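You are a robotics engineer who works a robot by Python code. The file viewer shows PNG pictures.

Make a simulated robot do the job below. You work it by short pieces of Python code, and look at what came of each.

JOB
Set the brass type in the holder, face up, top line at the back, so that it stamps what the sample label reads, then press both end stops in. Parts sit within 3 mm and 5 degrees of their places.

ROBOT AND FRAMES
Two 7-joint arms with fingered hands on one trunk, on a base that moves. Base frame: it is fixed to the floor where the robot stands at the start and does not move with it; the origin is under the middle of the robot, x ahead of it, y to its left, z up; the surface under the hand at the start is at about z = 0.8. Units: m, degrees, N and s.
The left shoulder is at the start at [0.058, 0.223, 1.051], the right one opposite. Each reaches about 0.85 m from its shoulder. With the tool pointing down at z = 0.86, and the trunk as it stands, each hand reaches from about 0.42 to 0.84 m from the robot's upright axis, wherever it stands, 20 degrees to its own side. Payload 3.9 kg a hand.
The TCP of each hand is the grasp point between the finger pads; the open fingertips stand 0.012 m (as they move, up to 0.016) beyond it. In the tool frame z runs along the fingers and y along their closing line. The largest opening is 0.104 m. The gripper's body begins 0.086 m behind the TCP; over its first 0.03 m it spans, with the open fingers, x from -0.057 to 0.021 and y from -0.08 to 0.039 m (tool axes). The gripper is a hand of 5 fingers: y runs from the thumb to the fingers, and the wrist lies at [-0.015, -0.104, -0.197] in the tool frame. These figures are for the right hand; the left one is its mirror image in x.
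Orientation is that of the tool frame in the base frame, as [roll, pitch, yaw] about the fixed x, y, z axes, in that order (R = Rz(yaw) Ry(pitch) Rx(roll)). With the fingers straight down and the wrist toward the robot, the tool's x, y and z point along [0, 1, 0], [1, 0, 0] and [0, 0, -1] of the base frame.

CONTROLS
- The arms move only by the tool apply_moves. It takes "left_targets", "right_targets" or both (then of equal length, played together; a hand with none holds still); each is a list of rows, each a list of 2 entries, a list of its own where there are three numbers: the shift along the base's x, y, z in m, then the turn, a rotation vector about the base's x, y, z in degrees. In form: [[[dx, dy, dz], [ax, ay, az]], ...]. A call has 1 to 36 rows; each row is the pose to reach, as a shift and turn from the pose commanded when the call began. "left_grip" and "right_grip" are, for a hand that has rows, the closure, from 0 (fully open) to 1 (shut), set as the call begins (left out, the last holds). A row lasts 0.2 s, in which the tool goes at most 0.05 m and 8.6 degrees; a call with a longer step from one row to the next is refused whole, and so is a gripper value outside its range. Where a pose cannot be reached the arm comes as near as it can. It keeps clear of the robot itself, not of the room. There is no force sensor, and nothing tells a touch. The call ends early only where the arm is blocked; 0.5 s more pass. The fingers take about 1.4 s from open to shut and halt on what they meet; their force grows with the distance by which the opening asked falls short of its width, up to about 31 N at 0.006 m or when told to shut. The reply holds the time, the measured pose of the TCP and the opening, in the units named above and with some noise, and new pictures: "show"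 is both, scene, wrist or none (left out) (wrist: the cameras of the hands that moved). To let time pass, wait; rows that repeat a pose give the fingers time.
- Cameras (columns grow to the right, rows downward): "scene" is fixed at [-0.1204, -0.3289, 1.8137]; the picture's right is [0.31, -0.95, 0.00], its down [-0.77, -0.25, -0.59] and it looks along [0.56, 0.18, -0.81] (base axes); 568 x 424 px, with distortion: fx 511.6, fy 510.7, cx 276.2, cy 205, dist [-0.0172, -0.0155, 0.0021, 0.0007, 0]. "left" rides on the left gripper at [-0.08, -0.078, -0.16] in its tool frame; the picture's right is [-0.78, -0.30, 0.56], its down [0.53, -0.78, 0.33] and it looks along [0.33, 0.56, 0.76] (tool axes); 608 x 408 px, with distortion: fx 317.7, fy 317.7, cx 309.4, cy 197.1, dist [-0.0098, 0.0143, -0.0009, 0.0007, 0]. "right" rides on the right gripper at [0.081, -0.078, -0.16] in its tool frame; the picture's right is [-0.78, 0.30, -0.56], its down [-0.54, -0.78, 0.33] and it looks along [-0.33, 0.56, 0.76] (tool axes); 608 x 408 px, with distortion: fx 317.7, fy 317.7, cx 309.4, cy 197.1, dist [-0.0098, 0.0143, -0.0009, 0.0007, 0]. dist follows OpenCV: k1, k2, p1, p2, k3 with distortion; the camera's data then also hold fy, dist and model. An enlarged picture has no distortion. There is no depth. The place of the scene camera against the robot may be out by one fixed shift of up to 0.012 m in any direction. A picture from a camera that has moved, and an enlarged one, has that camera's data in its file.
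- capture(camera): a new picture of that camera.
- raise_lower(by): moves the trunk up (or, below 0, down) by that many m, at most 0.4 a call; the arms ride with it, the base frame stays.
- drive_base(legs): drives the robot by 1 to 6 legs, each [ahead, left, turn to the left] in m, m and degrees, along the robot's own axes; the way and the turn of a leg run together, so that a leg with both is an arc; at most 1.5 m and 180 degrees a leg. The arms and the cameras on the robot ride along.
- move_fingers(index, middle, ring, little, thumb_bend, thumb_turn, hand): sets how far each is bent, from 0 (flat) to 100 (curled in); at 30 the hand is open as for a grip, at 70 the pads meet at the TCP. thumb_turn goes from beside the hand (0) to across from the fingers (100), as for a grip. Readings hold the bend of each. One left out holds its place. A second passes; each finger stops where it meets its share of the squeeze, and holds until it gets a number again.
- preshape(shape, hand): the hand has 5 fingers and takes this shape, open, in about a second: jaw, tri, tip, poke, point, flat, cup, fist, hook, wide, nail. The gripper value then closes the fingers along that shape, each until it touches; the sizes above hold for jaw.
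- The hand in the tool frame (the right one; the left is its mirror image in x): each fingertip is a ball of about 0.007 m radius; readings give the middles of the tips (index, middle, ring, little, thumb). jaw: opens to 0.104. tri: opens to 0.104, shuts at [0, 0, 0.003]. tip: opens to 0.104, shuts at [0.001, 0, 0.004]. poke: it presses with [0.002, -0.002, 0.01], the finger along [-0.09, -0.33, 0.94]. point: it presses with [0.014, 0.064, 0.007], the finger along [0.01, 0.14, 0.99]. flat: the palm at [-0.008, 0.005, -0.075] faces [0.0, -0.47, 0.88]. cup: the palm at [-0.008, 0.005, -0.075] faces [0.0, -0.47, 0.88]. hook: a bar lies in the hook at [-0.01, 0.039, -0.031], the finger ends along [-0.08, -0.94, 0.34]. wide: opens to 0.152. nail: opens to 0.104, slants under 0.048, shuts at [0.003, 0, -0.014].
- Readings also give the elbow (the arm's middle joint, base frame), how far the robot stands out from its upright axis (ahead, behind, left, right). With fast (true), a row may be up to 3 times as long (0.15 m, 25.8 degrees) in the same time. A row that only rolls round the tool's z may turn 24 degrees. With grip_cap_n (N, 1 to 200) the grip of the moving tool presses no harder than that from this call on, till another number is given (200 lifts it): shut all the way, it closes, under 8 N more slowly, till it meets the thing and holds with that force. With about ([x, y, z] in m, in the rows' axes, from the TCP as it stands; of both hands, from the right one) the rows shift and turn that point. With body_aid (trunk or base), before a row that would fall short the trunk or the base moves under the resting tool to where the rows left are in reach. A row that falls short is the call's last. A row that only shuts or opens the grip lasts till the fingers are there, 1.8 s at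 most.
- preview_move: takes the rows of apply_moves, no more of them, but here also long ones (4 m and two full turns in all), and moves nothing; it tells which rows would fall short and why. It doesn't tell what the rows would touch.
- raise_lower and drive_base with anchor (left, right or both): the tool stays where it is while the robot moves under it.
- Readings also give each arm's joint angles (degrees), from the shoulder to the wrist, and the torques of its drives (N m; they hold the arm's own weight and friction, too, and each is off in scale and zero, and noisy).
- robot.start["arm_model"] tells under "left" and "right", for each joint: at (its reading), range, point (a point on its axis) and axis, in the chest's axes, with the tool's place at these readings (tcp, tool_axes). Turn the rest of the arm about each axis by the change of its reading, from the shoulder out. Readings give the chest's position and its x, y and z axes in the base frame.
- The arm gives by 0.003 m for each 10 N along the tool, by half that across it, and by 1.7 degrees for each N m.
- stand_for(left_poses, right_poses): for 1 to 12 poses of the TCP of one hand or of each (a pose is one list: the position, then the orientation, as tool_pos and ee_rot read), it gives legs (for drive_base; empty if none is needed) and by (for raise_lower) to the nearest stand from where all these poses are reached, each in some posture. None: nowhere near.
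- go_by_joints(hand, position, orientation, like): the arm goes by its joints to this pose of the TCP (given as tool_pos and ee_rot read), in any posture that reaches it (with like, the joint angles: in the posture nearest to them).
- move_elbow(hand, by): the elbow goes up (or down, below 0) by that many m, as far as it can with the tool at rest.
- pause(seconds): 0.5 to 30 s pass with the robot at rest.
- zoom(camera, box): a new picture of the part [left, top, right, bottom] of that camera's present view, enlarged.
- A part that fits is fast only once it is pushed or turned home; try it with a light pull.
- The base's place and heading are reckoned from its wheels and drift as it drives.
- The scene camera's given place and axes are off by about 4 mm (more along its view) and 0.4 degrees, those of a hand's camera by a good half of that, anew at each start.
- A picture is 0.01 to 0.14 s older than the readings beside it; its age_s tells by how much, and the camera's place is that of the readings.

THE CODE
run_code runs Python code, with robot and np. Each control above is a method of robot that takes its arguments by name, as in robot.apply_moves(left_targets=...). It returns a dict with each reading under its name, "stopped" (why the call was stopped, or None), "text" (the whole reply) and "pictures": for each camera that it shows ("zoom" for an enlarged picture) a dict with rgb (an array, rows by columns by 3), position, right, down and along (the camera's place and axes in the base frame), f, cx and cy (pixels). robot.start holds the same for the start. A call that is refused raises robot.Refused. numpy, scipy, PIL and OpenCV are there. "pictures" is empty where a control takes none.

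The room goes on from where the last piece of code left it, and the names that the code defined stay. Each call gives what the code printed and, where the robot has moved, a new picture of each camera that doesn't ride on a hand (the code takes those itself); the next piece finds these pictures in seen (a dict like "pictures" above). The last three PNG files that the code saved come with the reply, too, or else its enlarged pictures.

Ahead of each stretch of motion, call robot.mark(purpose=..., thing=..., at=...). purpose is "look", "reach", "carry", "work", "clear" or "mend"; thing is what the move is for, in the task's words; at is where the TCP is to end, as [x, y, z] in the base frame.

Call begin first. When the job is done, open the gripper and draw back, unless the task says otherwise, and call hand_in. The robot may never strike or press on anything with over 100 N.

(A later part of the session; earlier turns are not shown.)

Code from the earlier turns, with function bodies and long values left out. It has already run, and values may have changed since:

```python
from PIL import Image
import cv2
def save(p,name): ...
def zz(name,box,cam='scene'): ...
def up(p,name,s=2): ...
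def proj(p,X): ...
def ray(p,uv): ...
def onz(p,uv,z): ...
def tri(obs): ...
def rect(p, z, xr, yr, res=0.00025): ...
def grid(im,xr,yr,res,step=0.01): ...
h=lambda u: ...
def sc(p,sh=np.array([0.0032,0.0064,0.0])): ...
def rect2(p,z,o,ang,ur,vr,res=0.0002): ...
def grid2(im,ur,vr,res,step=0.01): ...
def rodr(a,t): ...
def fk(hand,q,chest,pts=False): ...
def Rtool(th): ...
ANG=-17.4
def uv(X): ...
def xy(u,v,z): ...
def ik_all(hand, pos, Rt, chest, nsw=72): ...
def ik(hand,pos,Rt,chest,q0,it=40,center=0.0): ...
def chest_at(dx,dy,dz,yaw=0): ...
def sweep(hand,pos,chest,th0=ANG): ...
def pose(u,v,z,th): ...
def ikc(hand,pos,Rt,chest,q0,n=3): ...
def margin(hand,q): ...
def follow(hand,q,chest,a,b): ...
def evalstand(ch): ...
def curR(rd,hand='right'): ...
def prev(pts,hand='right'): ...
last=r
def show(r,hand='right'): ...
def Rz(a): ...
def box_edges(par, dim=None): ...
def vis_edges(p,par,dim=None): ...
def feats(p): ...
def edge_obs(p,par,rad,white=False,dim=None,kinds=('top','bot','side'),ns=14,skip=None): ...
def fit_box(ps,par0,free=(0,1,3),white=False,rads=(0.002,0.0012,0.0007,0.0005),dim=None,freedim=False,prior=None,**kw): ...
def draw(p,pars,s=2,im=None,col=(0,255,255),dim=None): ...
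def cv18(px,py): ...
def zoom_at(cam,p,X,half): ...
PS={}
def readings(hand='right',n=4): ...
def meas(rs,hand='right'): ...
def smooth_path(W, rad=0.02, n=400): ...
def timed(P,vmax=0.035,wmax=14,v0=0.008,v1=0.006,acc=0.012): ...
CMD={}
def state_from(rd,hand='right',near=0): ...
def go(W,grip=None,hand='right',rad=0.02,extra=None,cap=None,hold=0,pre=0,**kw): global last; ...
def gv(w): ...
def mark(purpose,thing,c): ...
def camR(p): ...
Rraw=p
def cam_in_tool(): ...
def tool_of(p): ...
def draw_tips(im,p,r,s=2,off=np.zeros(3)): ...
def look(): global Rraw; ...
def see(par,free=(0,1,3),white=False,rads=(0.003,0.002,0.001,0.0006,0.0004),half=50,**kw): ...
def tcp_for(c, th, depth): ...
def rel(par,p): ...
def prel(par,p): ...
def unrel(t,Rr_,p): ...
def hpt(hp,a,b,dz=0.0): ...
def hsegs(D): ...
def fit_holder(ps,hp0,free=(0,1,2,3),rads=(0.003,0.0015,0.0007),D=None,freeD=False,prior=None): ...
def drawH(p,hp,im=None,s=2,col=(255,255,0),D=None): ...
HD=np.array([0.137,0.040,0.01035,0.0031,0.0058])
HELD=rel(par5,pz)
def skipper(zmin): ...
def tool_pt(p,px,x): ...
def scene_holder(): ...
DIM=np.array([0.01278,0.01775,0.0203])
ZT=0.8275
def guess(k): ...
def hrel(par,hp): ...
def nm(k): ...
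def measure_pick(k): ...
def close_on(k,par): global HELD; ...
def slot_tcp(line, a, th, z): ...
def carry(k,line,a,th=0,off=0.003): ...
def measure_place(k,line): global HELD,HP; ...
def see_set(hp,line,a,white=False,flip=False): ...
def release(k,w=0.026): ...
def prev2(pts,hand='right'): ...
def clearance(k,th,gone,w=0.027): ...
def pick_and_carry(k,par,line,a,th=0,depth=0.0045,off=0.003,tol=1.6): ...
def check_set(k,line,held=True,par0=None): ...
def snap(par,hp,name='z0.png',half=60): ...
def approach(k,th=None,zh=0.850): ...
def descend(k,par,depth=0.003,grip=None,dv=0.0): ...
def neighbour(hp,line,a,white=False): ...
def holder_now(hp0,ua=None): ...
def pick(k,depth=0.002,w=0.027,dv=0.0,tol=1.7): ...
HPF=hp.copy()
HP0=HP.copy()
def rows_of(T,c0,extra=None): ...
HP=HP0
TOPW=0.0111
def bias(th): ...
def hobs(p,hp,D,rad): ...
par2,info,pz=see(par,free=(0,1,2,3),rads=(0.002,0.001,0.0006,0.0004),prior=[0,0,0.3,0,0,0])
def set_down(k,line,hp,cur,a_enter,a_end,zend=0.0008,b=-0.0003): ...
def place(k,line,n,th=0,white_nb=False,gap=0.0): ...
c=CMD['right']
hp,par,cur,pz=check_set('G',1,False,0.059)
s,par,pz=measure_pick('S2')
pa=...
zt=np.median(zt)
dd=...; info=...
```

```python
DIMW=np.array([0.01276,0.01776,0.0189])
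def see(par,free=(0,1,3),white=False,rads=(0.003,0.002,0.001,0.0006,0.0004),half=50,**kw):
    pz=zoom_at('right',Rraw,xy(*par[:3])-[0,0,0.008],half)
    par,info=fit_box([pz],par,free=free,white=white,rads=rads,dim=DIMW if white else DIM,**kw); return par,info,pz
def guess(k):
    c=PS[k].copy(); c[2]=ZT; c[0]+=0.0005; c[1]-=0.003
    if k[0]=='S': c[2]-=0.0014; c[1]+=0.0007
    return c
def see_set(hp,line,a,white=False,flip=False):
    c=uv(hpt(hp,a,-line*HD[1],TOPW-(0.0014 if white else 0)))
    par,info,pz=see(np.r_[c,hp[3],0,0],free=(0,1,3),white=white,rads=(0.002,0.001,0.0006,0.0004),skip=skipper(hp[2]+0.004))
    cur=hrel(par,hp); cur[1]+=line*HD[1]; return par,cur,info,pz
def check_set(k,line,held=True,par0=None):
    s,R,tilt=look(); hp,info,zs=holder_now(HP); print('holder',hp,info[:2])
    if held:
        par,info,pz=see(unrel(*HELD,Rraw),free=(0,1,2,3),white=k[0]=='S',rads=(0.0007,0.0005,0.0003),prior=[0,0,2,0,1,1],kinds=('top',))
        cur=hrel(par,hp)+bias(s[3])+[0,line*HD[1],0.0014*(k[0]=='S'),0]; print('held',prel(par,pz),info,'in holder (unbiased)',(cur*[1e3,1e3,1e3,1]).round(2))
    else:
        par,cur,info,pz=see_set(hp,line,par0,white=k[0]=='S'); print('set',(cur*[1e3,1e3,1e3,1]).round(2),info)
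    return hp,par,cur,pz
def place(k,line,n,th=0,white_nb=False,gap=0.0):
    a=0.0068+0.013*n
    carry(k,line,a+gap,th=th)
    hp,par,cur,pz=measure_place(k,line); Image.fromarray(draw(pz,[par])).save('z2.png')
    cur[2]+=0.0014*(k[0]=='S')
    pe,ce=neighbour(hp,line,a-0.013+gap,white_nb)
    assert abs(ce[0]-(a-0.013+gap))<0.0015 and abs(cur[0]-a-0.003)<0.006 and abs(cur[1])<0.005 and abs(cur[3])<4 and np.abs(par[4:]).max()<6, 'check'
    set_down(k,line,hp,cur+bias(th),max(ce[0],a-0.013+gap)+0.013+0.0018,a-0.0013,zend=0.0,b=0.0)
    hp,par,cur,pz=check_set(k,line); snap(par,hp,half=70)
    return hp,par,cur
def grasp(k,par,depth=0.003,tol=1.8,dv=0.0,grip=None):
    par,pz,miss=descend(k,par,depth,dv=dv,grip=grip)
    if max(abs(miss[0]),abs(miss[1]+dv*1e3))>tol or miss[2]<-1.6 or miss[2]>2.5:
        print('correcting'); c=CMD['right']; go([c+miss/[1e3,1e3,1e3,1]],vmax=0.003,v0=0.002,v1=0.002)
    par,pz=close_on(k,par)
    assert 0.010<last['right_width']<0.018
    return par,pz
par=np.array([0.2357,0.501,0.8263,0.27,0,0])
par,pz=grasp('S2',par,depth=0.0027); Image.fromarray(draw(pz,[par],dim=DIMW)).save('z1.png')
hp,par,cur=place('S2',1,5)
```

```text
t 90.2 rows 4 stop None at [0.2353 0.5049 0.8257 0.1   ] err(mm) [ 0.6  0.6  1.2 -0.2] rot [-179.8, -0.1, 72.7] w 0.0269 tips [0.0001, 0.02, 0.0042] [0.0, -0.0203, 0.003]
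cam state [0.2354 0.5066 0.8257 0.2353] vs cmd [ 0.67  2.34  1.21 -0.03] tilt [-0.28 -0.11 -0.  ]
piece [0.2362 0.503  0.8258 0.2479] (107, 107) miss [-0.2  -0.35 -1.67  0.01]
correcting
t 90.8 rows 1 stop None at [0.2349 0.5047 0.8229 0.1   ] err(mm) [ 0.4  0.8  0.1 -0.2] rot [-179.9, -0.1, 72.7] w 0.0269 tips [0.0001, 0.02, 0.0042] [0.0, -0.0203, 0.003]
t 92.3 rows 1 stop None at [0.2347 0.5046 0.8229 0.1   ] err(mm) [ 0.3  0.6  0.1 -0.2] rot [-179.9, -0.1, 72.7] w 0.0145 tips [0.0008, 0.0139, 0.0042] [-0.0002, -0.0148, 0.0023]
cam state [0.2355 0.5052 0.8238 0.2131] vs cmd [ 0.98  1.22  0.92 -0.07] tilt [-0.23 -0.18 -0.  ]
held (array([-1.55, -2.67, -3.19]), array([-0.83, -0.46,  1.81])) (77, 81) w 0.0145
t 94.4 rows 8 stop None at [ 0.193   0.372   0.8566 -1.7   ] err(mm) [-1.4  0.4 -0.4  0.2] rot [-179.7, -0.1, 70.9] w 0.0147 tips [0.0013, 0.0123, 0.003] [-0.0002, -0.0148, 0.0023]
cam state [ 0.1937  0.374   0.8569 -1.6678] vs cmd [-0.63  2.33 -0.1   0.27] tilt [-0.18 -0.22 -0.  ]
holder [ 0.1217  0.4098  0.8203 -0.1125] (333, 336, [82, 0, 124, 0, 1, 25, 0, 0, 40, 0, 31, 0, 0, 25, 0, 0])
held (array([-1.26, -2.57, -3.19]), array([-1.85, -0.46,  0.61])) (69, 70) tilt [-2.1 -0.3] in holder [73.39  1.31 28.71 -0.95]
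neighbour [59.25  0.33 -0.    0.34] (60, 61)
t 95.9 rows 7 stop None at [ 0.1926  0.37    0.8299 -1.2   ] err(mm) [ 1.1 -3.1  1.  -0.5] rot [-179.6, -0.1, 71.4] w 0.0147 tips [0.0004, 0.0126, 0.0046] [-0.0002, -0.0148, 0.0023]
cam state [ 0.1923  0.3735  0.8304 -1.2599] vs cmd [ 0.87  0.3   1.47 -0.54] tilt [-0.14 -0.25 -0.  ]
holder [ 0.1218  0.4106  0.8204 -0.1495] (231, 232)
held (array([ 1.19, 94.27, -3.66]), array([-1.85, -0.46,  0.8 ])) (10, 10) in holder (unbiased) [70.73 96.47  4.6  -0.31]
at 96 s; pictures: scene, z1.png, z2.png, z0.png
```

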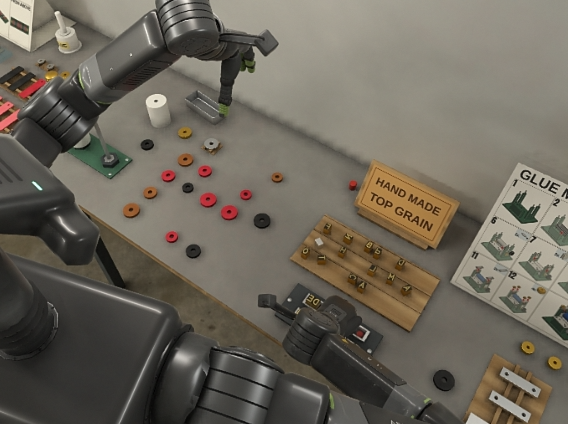

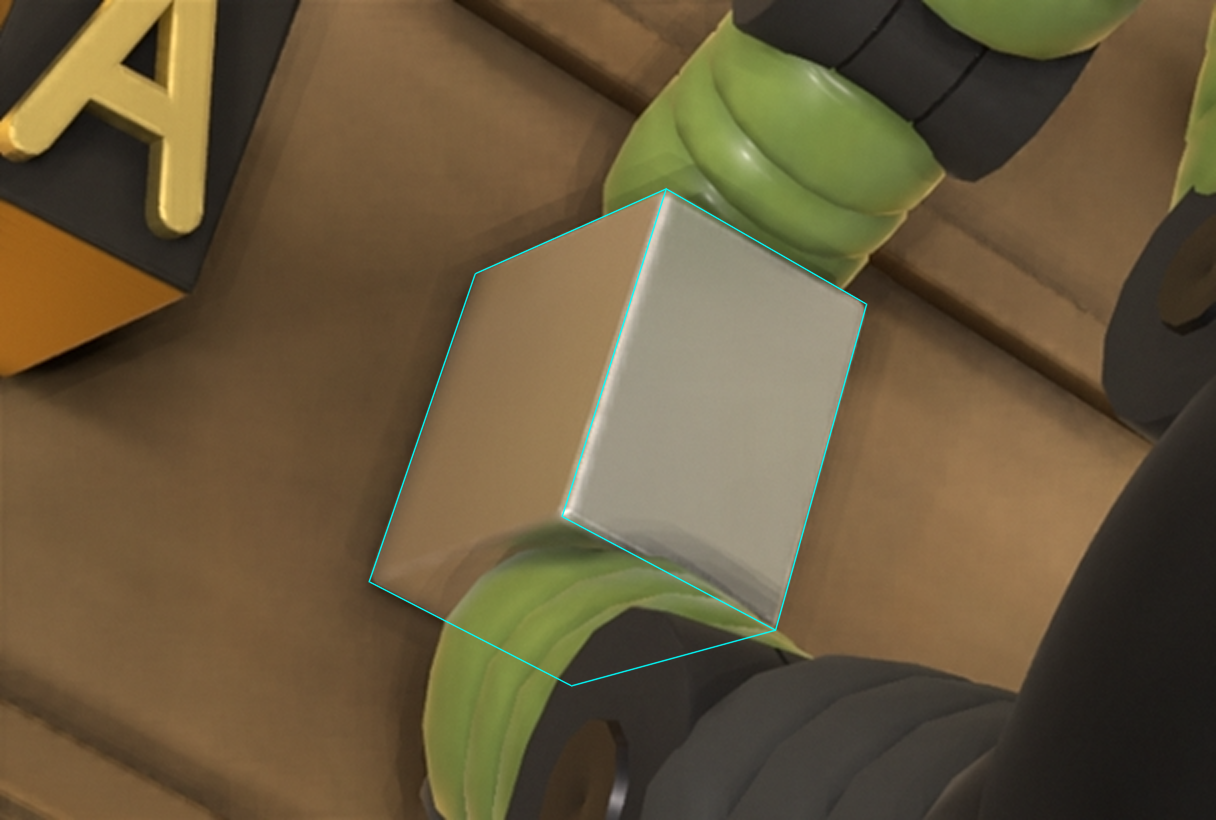

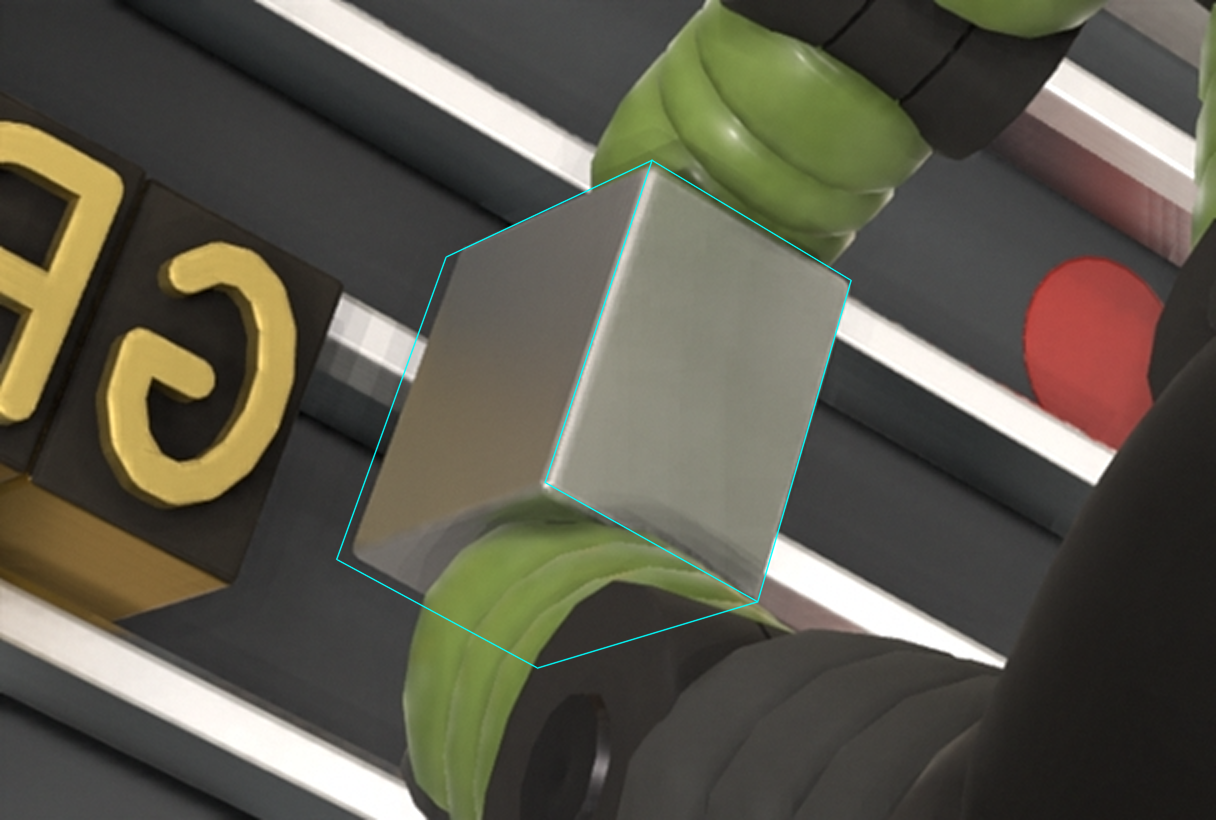

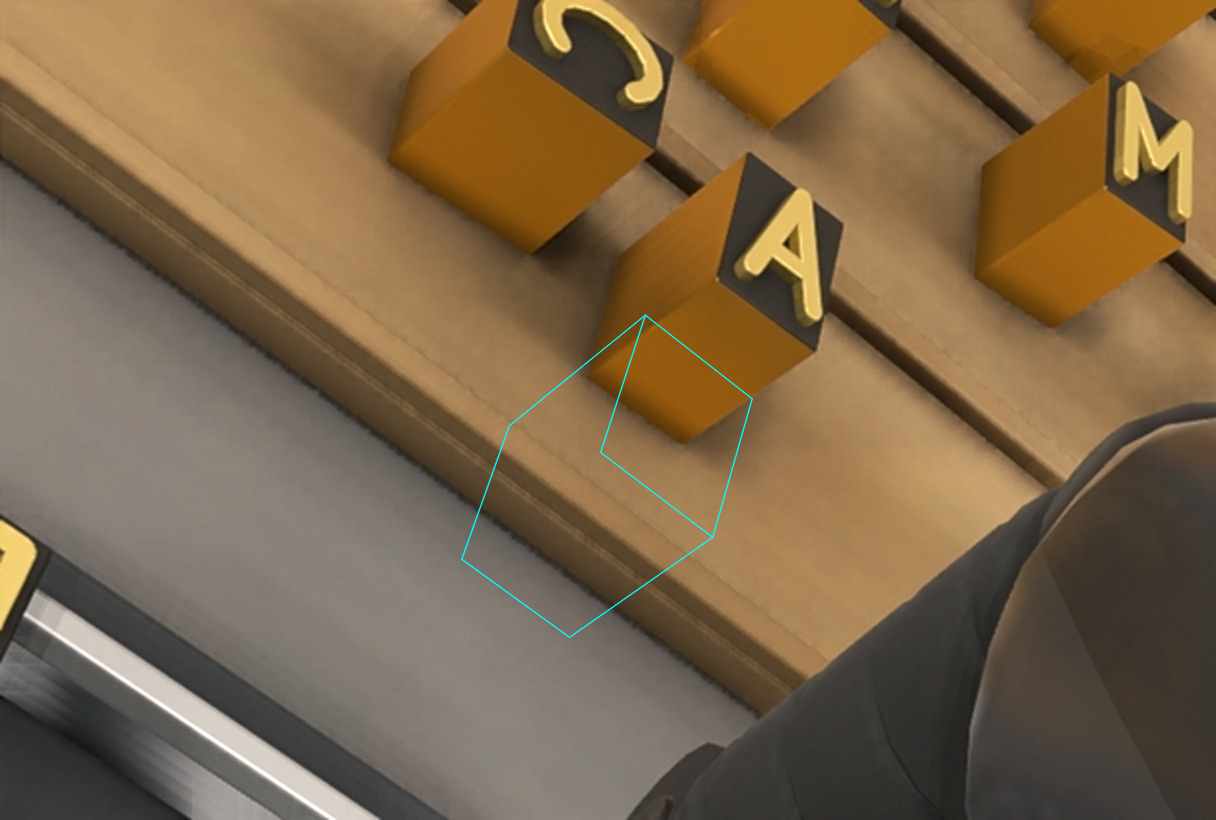

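```python
par=unrel(*HELD,Rraw); print(hrel(par,hp)*[1e3,1e3,1e3,1])
pz=zoom_at('right',Rraw,xy(par[0]-0.004,par[1],par[2]-0.004),55); Image.fromarray(draw(pz,[par],dim=DIMW)).save('z0.png')
```

```text
[ 71.9074 -39.9027   2.1046  -0.5013]
at 96 s; pictures: z0.png
```

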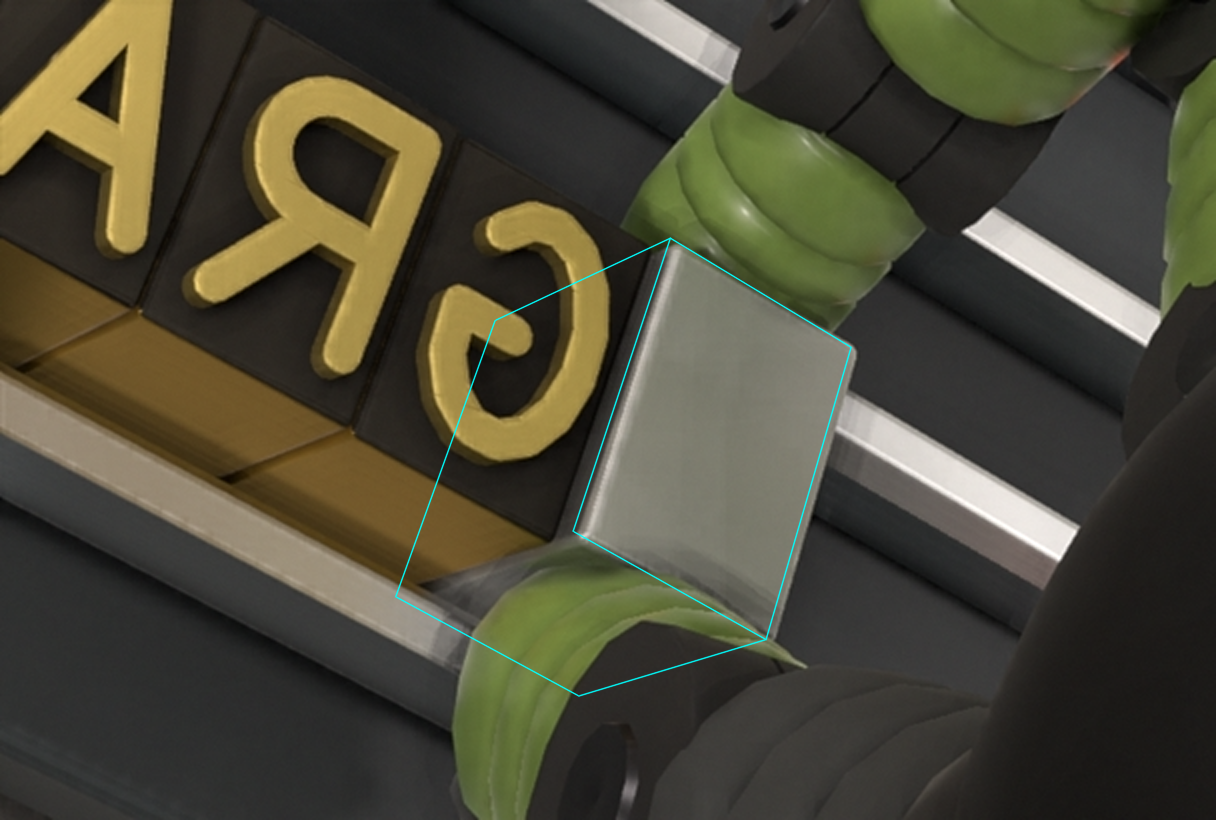

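```python
def check_set(k,line,held=True,par0=None):
    s,R,tilt=look(); hp,info,zs=holder_now(HP); print('holder',hp,info[:2],'tcp over rails',round((s[2]-hp[2])*1e3,1))
    if held:
        par=unrel(*HELD,Rraw); pz=None
        cur=hrel(par,hp)+bias(s[3])+[0,line*HD[1],0.0014*(k[0]=='S'),0]; print('held, in holder (unbiased)',(cur*[1e3,1e3,1e3,1]).round(2))
    else:
        par,cur,info,pz=see_set(hp,line,par0,white=k[0]=='S'); print('set',(cur*[1e3,1e3,1e3,1]).round(2),info)
    return hp,par,cur,pz
release('S2',0.0265)
hp,par,cur,pz=check_set('S2',1,False,0.072); snap(par,hp,'z1.png',half=100)
aS=cur[0]
assert abs(cur[0]-0.072)<0.002 and abs(cur[3])<3
approach('P')
s,par,pz=measure_pick('P')
par,pz=grasp('P',par,depth=0.003); Image.fromarray(draw(pz,[par])).save('z2.png')
HP=HPF
carry('P',1,0.0848,th=180)
hp,par,cur,pz=measure_place('P',1)
pz=zoom_at('right',Rraw,xy(par[0]-0.005,par[1],0.84),90)
Image.fromarray(drawH(pz,hp,draw(pz,[par]))).save('z0.png')
```

```text
t 97.4 rows 1 stop None at [ 0.1907  0.3705  0.8286 -1.2   ] err(mm) [-0.7 -2.7 -0.3 -0.5] rot [-179.6, -0.2, 71.4] w 0.0233 tips [0.0003, 0.0208, 0.0038] [-0.0015, -0.0211, 0.0028]
cam state [ 0.1915  0.372   0.8301 -1.1941] vs cmd [ 0.05 -1.18  1.19 -0.47] tilt [-0.3  -0.35 -0.  ]
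holder [ 0.1215  0.41    0.8199 -0.143 ] (233, 262) tcp over rails 10.1
set [72.98 -0.11 -1.4  -0.02] (58, 65)
t 100.1 rows 11 stop None at [0.1873 0.5951 0.8504 4.4   ] err(mm) [ 0.3 -3.6  0.4 -0.1] rot [-179.6, -0.2, 77.0] w 0.0235 tips [0.0003, 0.0208, 0.0038] [-0.0015, -0.0211, 0.0028]
cam state [0.1875 0.5959 0.8508 4.2162] vs cmd [ 0.53 -2.79  0.75 -0.3 ] tilt [-0.31 -0.22 -0.  ]
piece [  0.1891   0.5947   0.8274 184.7948] (122, 122)
t 101.2 rows 4 stop None at [0.1884 0.5997 0.8241 4.8   ] err(mm) [ 0.6  1.7 -1.2  0. ] rot [-179.8, 0.2, 77.4] w 0.0235 tips [0.0003, 0.0208, 0.0038] [-0.0015, -0.0211, 0.0028]
cam state [0.1863 0.5997 0.8244 4.7535] vs cmd [-1.5   1.72 -0.85 -0.04] tilt [ 0.14 -0.1   0.  ]
piece [  0.1881   0.5957   0.8266 184.9302] (111, 112) miss [ 0.51 -0.79  0.09  0.18]
t 102.5 rows 1 stop None at [0.1887 0.5997 0.8244 4.8   ] err(mm) [ 0.9  1.7 -0.9  0. ] rot [-179.9, 0.2, 77.4] w 0.01 tips [-0.0001, 0.0137, 0.0042] [-0.0003, -0.0153, 0.0031]
cam state [0.1865 0.5997 0.8248 4.7343] vs cmd [-1.24  1.8  -0.48 -0.06] tilt [ 0.16 -0.05  0.  ]
held (array([-1.13, -2.35, -1.73]), array([   0.32,   -0.75, -177.82])) (77, 78) w 0.01
Traceback (most recent call last):
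  File "code56", line 16, in <module>
    par,pz=grasp('P',par,depth=0.003); Image.fromarray(draw(pz,[par])).save('z2.png')
           ~~~~~^^^^^^^^^^^^^^^^^^^^^
  File "code54", line 37, in grasp
    assert 0.010<last['right_width']<0.018
           ^^^^^^^^^^^^^^^^^^^^^^^^^^^^^^^
AssertionError
at 103 s; pictures: scene, z1.png
```

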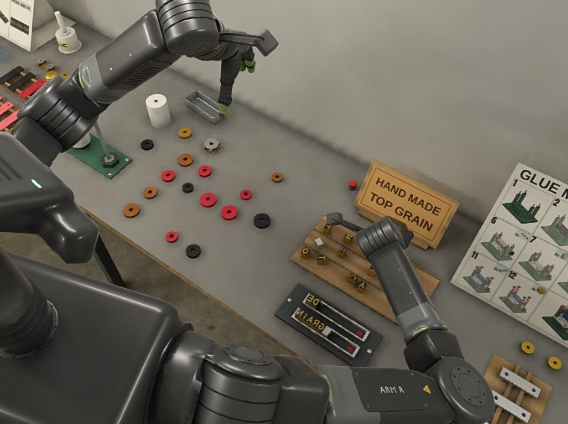

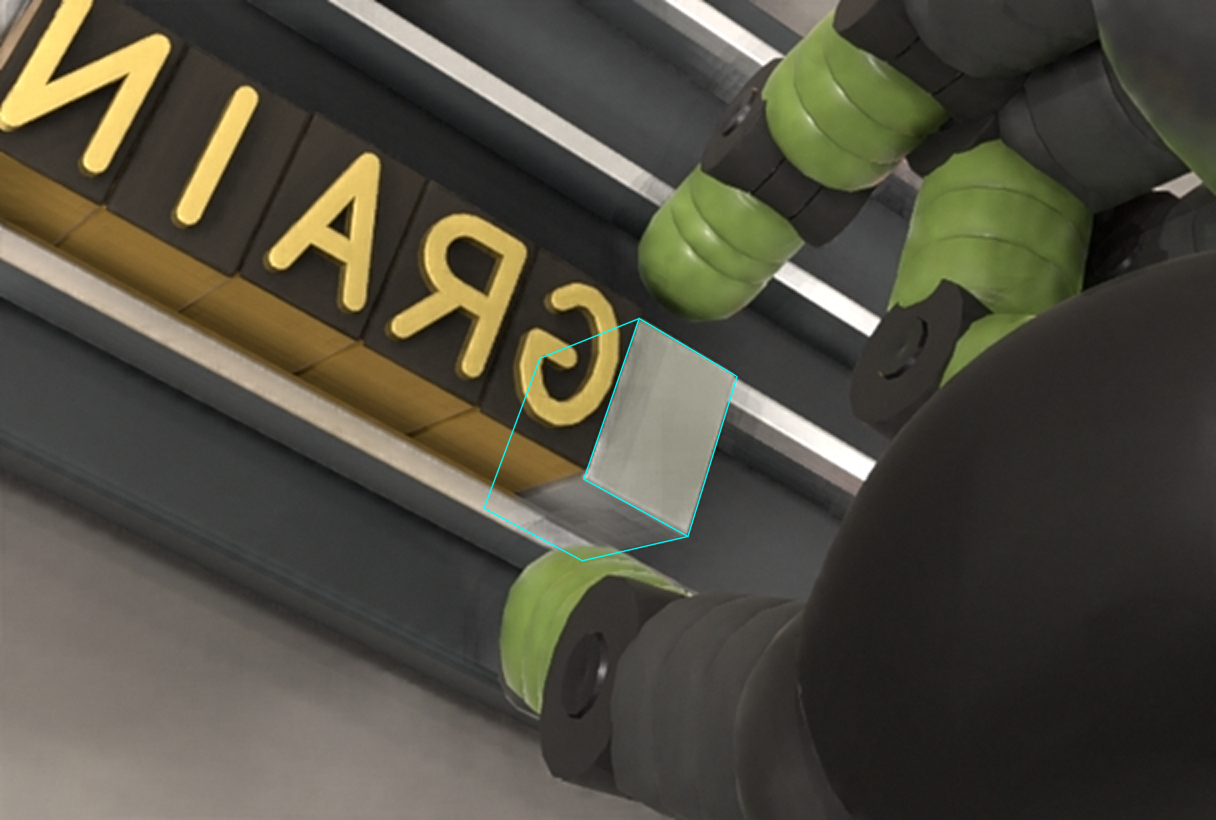

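```python
def grasp(k,par,depth=0.003,tol=1.8,dv=0.0,grip=None):
    par,pz,miss=descend(k,par,depth,dv=dv,grip=grip)
    if max(abs(miss[0]),abs(miss[1]+dv*1e3))>tol or miss[2]<-1.8 or miss[2]>2.5:
        print('correcting'); c=CMD['right']; go([c+miss/[1e3,1e3,1e3,1]],vmax=0.003,v0=0.002,v1=0.002)
    par,pz=close_on(k,par)
    sep=last['right_fingertips'][0][1]-last['right_fingertips'][4][1]
    assert 0.024<sep<0.033
    return par,pz
par=unrel(*HELD,Rraw); snap(par,None,'z2.png',half=50)
HP=HPF
carry('P',1,0.0848,th=180)
hp,par,cur,pz=measure_place('P',1)
pe,ce=neighbour(hp,1,0.0588); pe2,ce2=neighbour(hp,0,0.0198)
pz=zoom_at('right',Rraw,xy(par[0]-0.005,par[1],0.84),90)
Image.fromarray(drawH(pz,hp,draw(pz,[par,pe]))).save('z0.png')
```

```text
t 107.9 rows 25 stop None at [  0.2063   0.3726   0.8575 177.9   ] err(mm) [-0.7  0.1  0.5  0.3] rot [179.6, -0.1, -109.5] w 0.01 tips [-0.0001, 0.0137, 0.0042] [-0.0003, -0.0153, 0.0031]
cam state [  0.2069   0.3736   0.8565 177.7831] vs cmd [-0.15  1.19 -0.5   0.15] tilt [-0.01 -0.46  0.  ]
holder [ 0.1196  0.414   0.8202 -0.1387] (470, 486, [0, 64, 0, 197, 0, 0, 21, 25, 0, 78, 0, 42, 0, 0, 26, 25])
held (array([-0.95, -2.38, -1.74]), array([  -0.21,   -1.69, -178.49])) (76, 77) tilt [ 0.6 -0.3] in holder [86.54  2.41 26.94 -0.57]
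neighbour [58.99 -0.21 -0.    0.4 ] (24, 27)
neighbour [18.81 -0.53 -0.   -0.02] (51, 64)
at 108 s; pictures: scene, z2.png, z0.png
```

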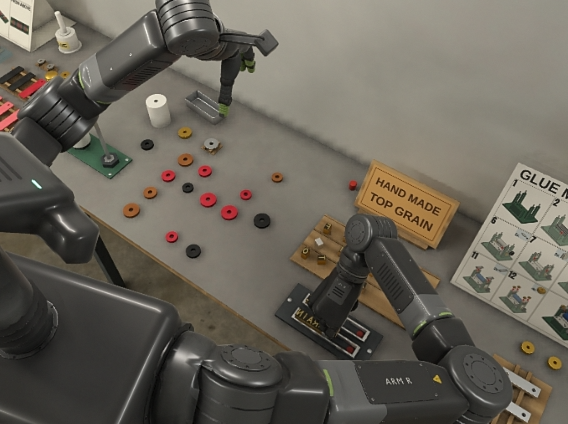

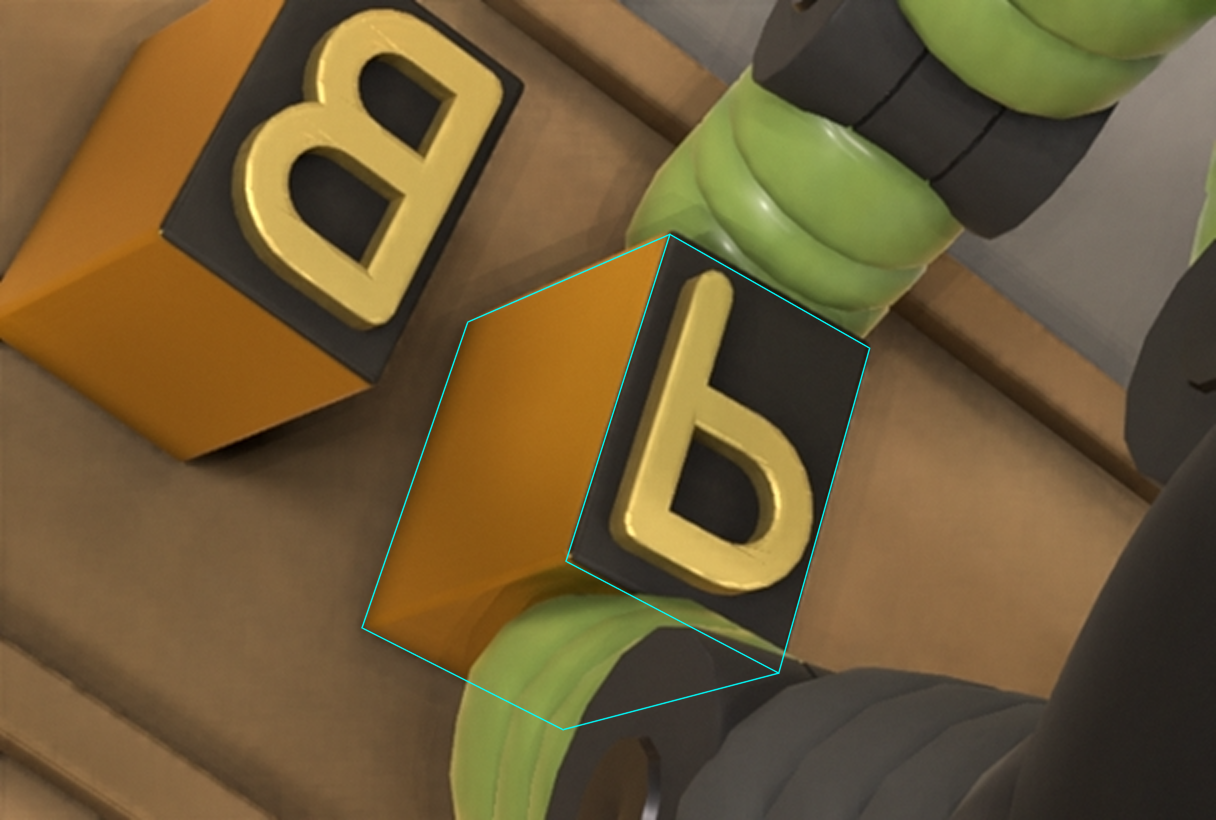

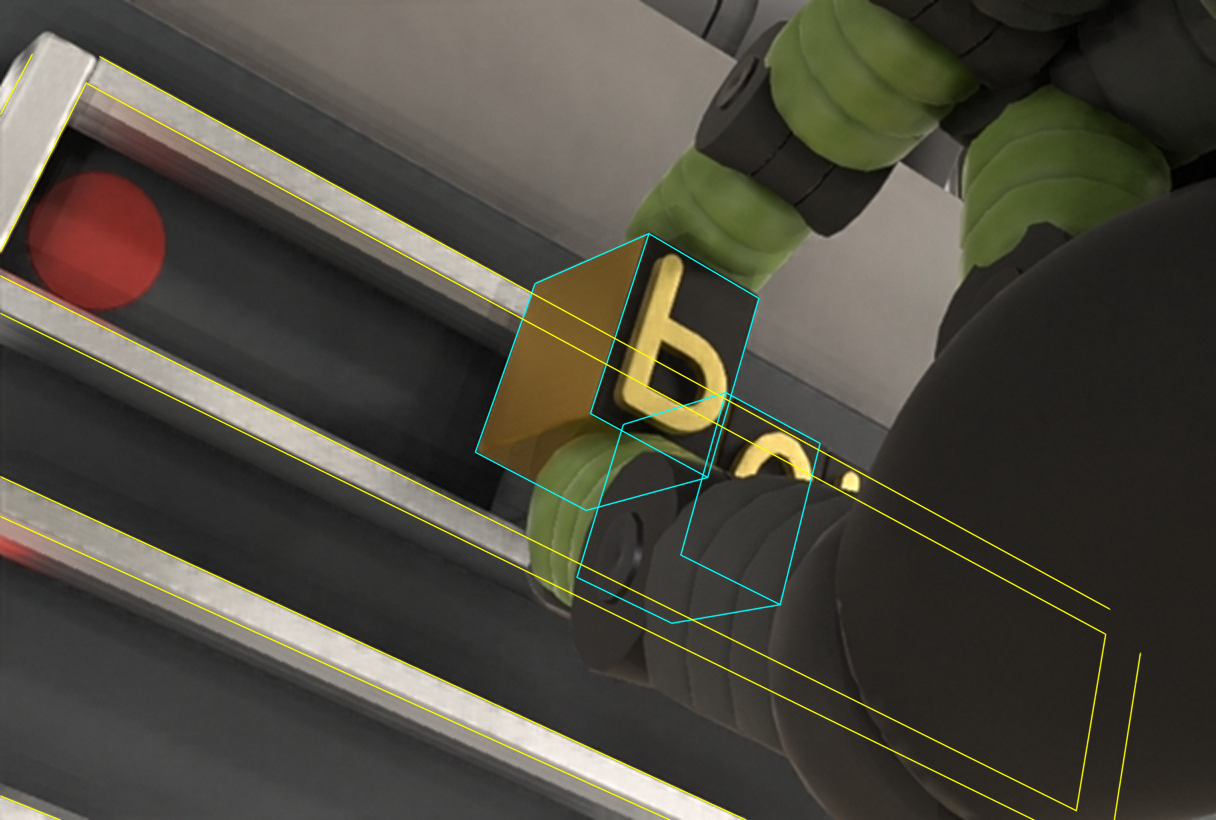

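```python
set_down('P',1,hp,cur+bias(180)+[0.0008,0,0,0],0.073+0.013+0.0018,0.0848-0.0013,zend=0.0,b=0.0)
hp,par,cur,pz=check_set('P',1); snap(par,hp,half=70)
```

```text
t 109.4 rows 7 stop None at [  0.2026   0.3708   0.8302 178.2   ] err(mm) [ 0.2  0.1  1.4 -0.2] rot [179.9, 0.2, -109.2] w 0.01 tips [-0.0001, 0.0137, 0.0042] [-0.0003, -0.0153, 0.0031]
cam state [  0.2036   0.3714   0.8305 178.2615] vs cmd [ 1.23  0.67  1.73 -0.09] tilt [-0.2  -0.07 -0.  ]
holder [ 0.1195  0.4148  0.8209 -0.0943] (356, 384) tcp over rails 9.6
held, in holder (unbiased) [83.95 -0.2   1.32 -0.14]
at 109 s; pictures: scene, z0.png
```

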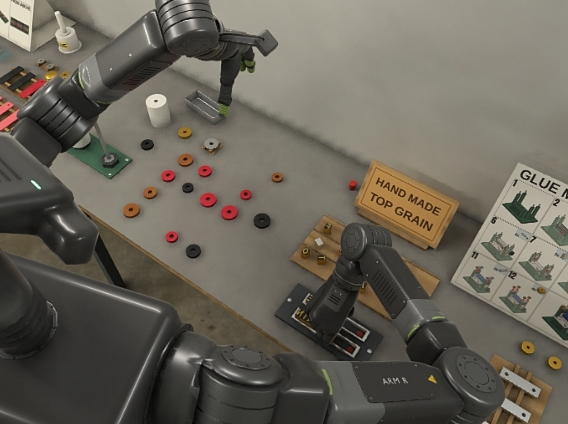

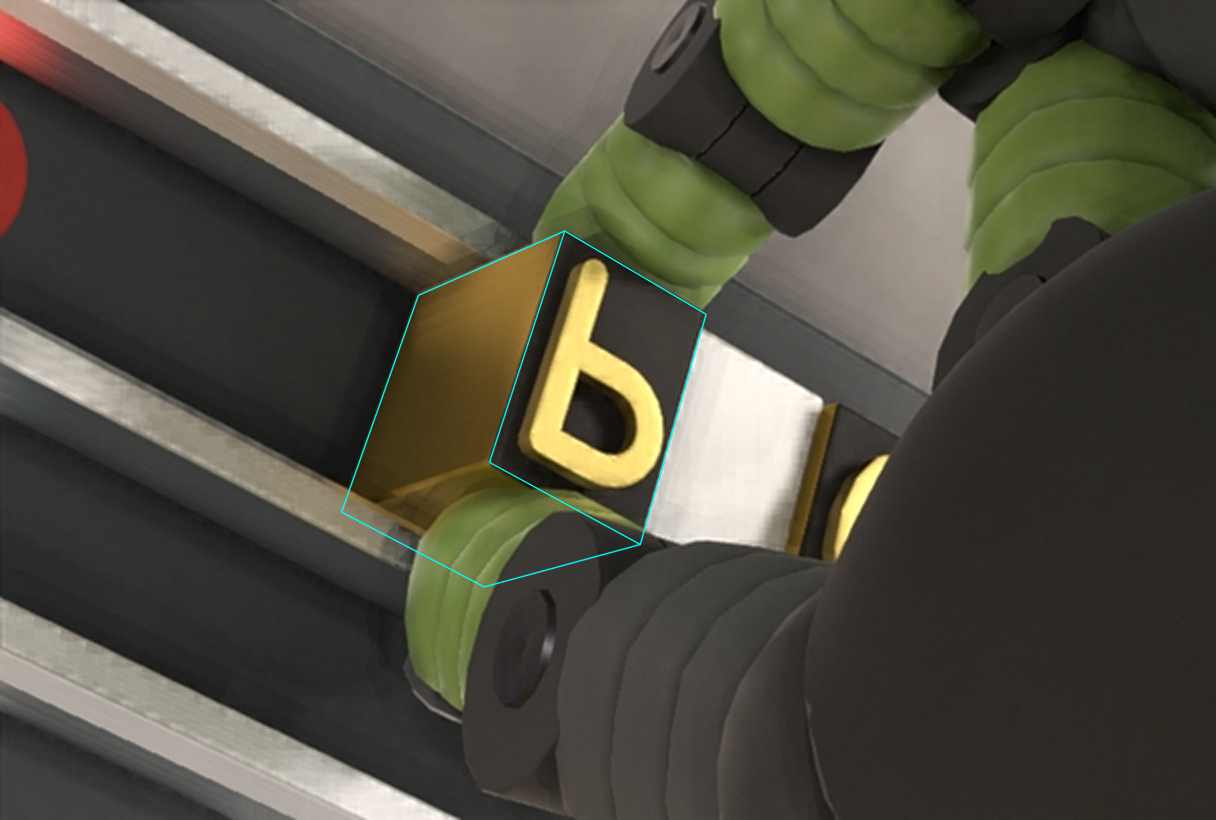

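```python
release('P',0.0265)
hp,par,cur,pz=check_set('P',1,False,0.084); snap(par,hp,'z1.png',half=70)
assert abs(cur[0]-0.084)<0.002 and abs(cur[3])<3
HP=HP0
approach('O')
s,par,pz=measure_pick('O')
def scene_top(name='z0.png',z=0.0111):
    hs1,zs,info=scene_holder()
    ur=(0.11,0.275);vr=(0.35,0.43);res=0.000125
    ims=[rect2(q,hs1[2]+z,(0,0),ANG,ur,vr,res) for q in zs]
    k=int((0.19-ur[0])/res); im=np.hstack([ims[0][:,:k],ims[1][:,k:]]).copy()
    for n in range(10):
        c=int(round((hs1[0]+0.0003+0.013*n-ur[0])/res))
        for r0 in (int((vr[1]-hs1[1]-0.012)/res),int((vr[1]-hs1[1]+0.028)/res)): cv2.line(im,(c,r0),(c,r0+18),(0,255,255),1)
    Image.fromarray(im).save(name); print(hs1,info[:2]); return hs1,zs
scene_top();
```

```text
t 110.9 rows 1 stop None at [  0.2018   0.3707   0.8293 178.3   ] err(mm) [-0.6 -0.   0.5 -0.1] rot [180.0, 0.3, -109.1] w 0.0301 tips [0.0001, 0.0222, 0.0038] [0.0009, -0.0206, 0.0031]
cam state [  0.2014   0.371    0.8284 178.222 ] vs cmd [-1.06  0.28 -0.35 -0.13] tilt [-0.23  0.09  0.  ]
holder [ 0.1186  0.4139  0.8201 -0.1333] (277, 299) tcp over rails 8.3
set [83.82  0.09 -0.    0.11] (62, 62)
t 116.6 rows 26 stop None at [0.052  0.5049 0.8507 1.5   ] err(mm) [-2.2 -0.   0.7  0.1] rot [-180.0, -0.3, 74.1] w 0.0299 tips [0.0001, 0.0212, 0.0038] [0.0009, -0.0206, 0.0031]
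cam state [0.0542 0.5048 0.851  1.4708] vs cmd [-0.02 -0.04  0.99  0.09] tilt [-0.32  0.15  0.  ]
piece [ 0.0564  0.5011  0.8273 -0.1225] (110, 110)
[0.1233 0.4088 0.823  0.0449] (172, 186)
at 117 s; pictures: scene, z1.png, z0.png
```

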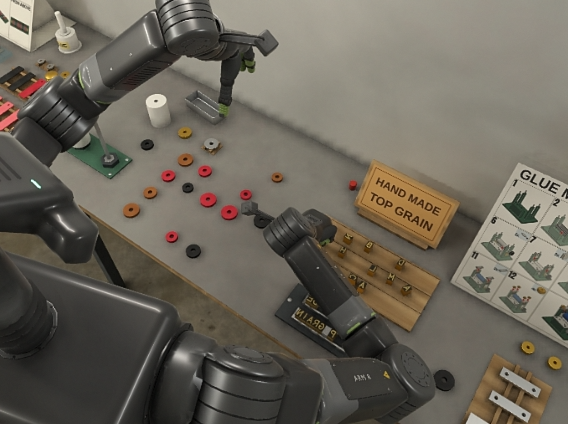

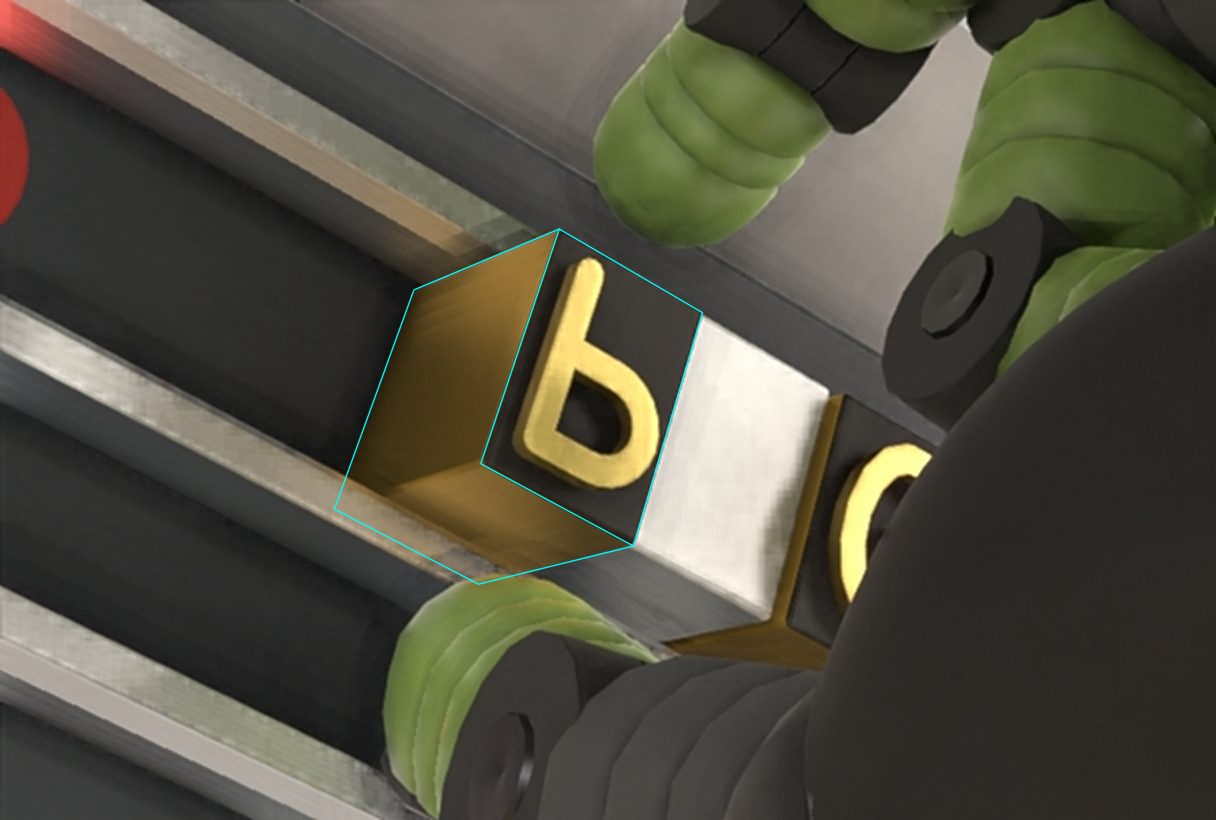

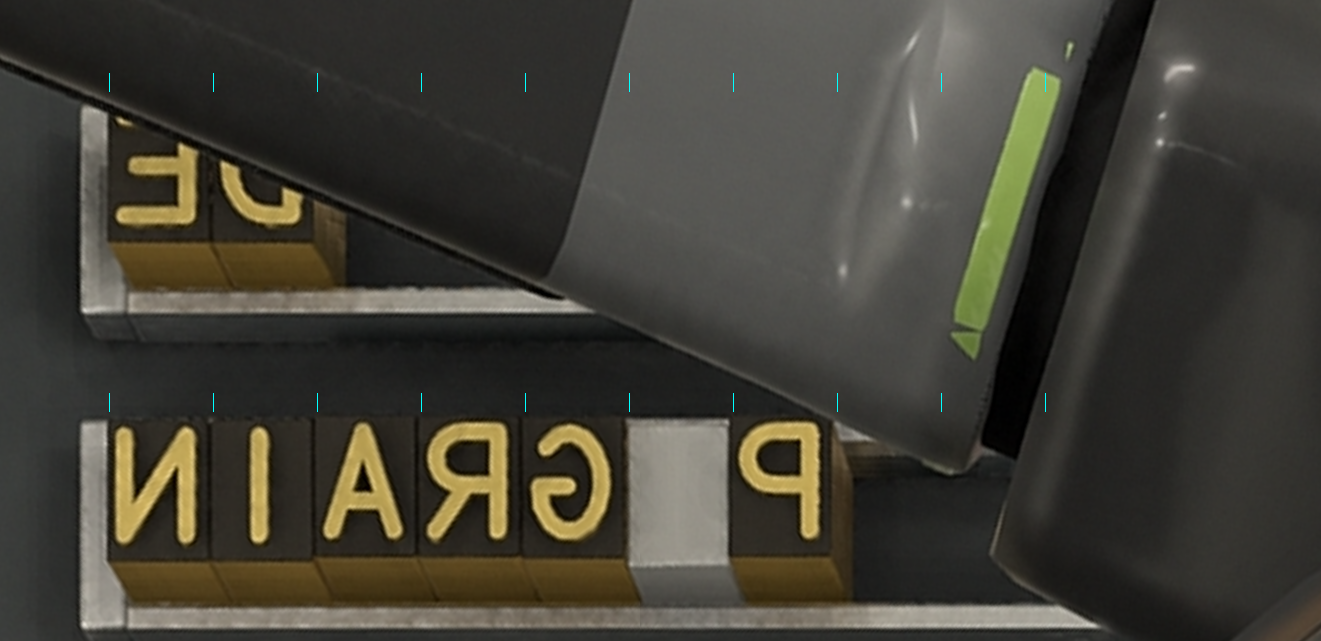

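```python
par,pz=grasp('O',par,depth=0.003); Image.fromarray(draw(pz,[par])).save('z1.png')
hp,par,cur=place('O',1,7,gap=-0.0003)
```

```text
t 118.0 rows 4 stop None at [ 0.0542  0.5027  0.8262 -0.6   ] err(mm) [-1.3 -1.7  1.  -0.5] rot [-179.8, 0.0, 72.0] w 0.0299 tips [0.0001, 0.0212, 0.0038] [0.0009, -0.0206, 0.0031]
cam state [ 0.0542  0.505   0.8246 -0.4448] vs cmd [-1.22  0.57 -0.57 -0.32] tilt [-0.04 -0.   -0.  ]
piece [ 0.0565  0.5026  0.8269 -0.0321] (114, 114) miss [1.34 0.89 0.2  0.41]
t 119.5 rows 1 stop None at [ 0.0544  0.5026  0.826  -0.5   ] err(mm) [-1.  -1.9  0.8 -0.4] rot [-179.8, 0.0, 72.1] w 0.0155 tips [0.0015, 0.0143, 0.0045] [-0.0002, -0.0139, 0.0033]
cam state [ 0.0545  0.5049  0.8244 -0.4344] vs cmd [-0.92  0.51 -0.84 -0.31] tilt [-0.02 -0.02 -0.  ]
held (array([-1.83, -1.14, -2.56]), array([-0.33, -0.13,  1.48])) (75, 75) w 0.0155
t 122.0 rows 10 stop None at [ 0.2197  0.3708  0.8569 -1.4   ] err(mm) [-0.   0.7 -0.1  0.2] rot [-179.8, 0.0, 71.2] w 0.0154 tips [0.0015, 0.0143, 0.0045] [0.0008, -0.0145, 0.0019]
cam state [ 0.2197  0.3724  0.8573 -1.5332] vs cmd [-0.03  2.34  0.26  0.07] tilt [-0.18 -0.15 -0.  ]
holder [ 0.122   0.4103  0.8208 -0.2325] (360, 369, [90, 0, 133, 0, 0, 25, 0, 25, 37, 0, 26, 0, 0, 25, 0, 0])
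held (array([-1.64, -1.19, -2.56]), array([-0.31,  0.02,  0.35])) (72, 72) tilt [-0.5  0.2] in holder [99.38  1.2  27.89 -0.95]
neighbour [84.79  0.57 -0.    0.27] (65, 66)
t 123.6 rows 7 stop None at [ 0.2173  0.3703  0.8308 -1.    ] err(mm) [-0.1 -1.4  1.4 -0.4] rot [-179.9, 0.0, 71.6] w 0.0154 tips [0.0015, 0.0143, 0.0045] [-0.0003, -0.0128, 0.0037]
cam state [ 0.2182  0.3706  0.8296 -0.9417] vs cmd [ 0.78 -1.06  0.2  -0.36] tilt [ 0.01 -0.1   0.  ]
holder [ 0.1221  0.4095  0.8205 -0.0212] (264, 287) tcp over rails 9.1
held, in holder (unbiased) [97.08 -0.64  1.7  -0.57]
at 124 s; pictures: scene, z1.png, z2.png, z0.png
```

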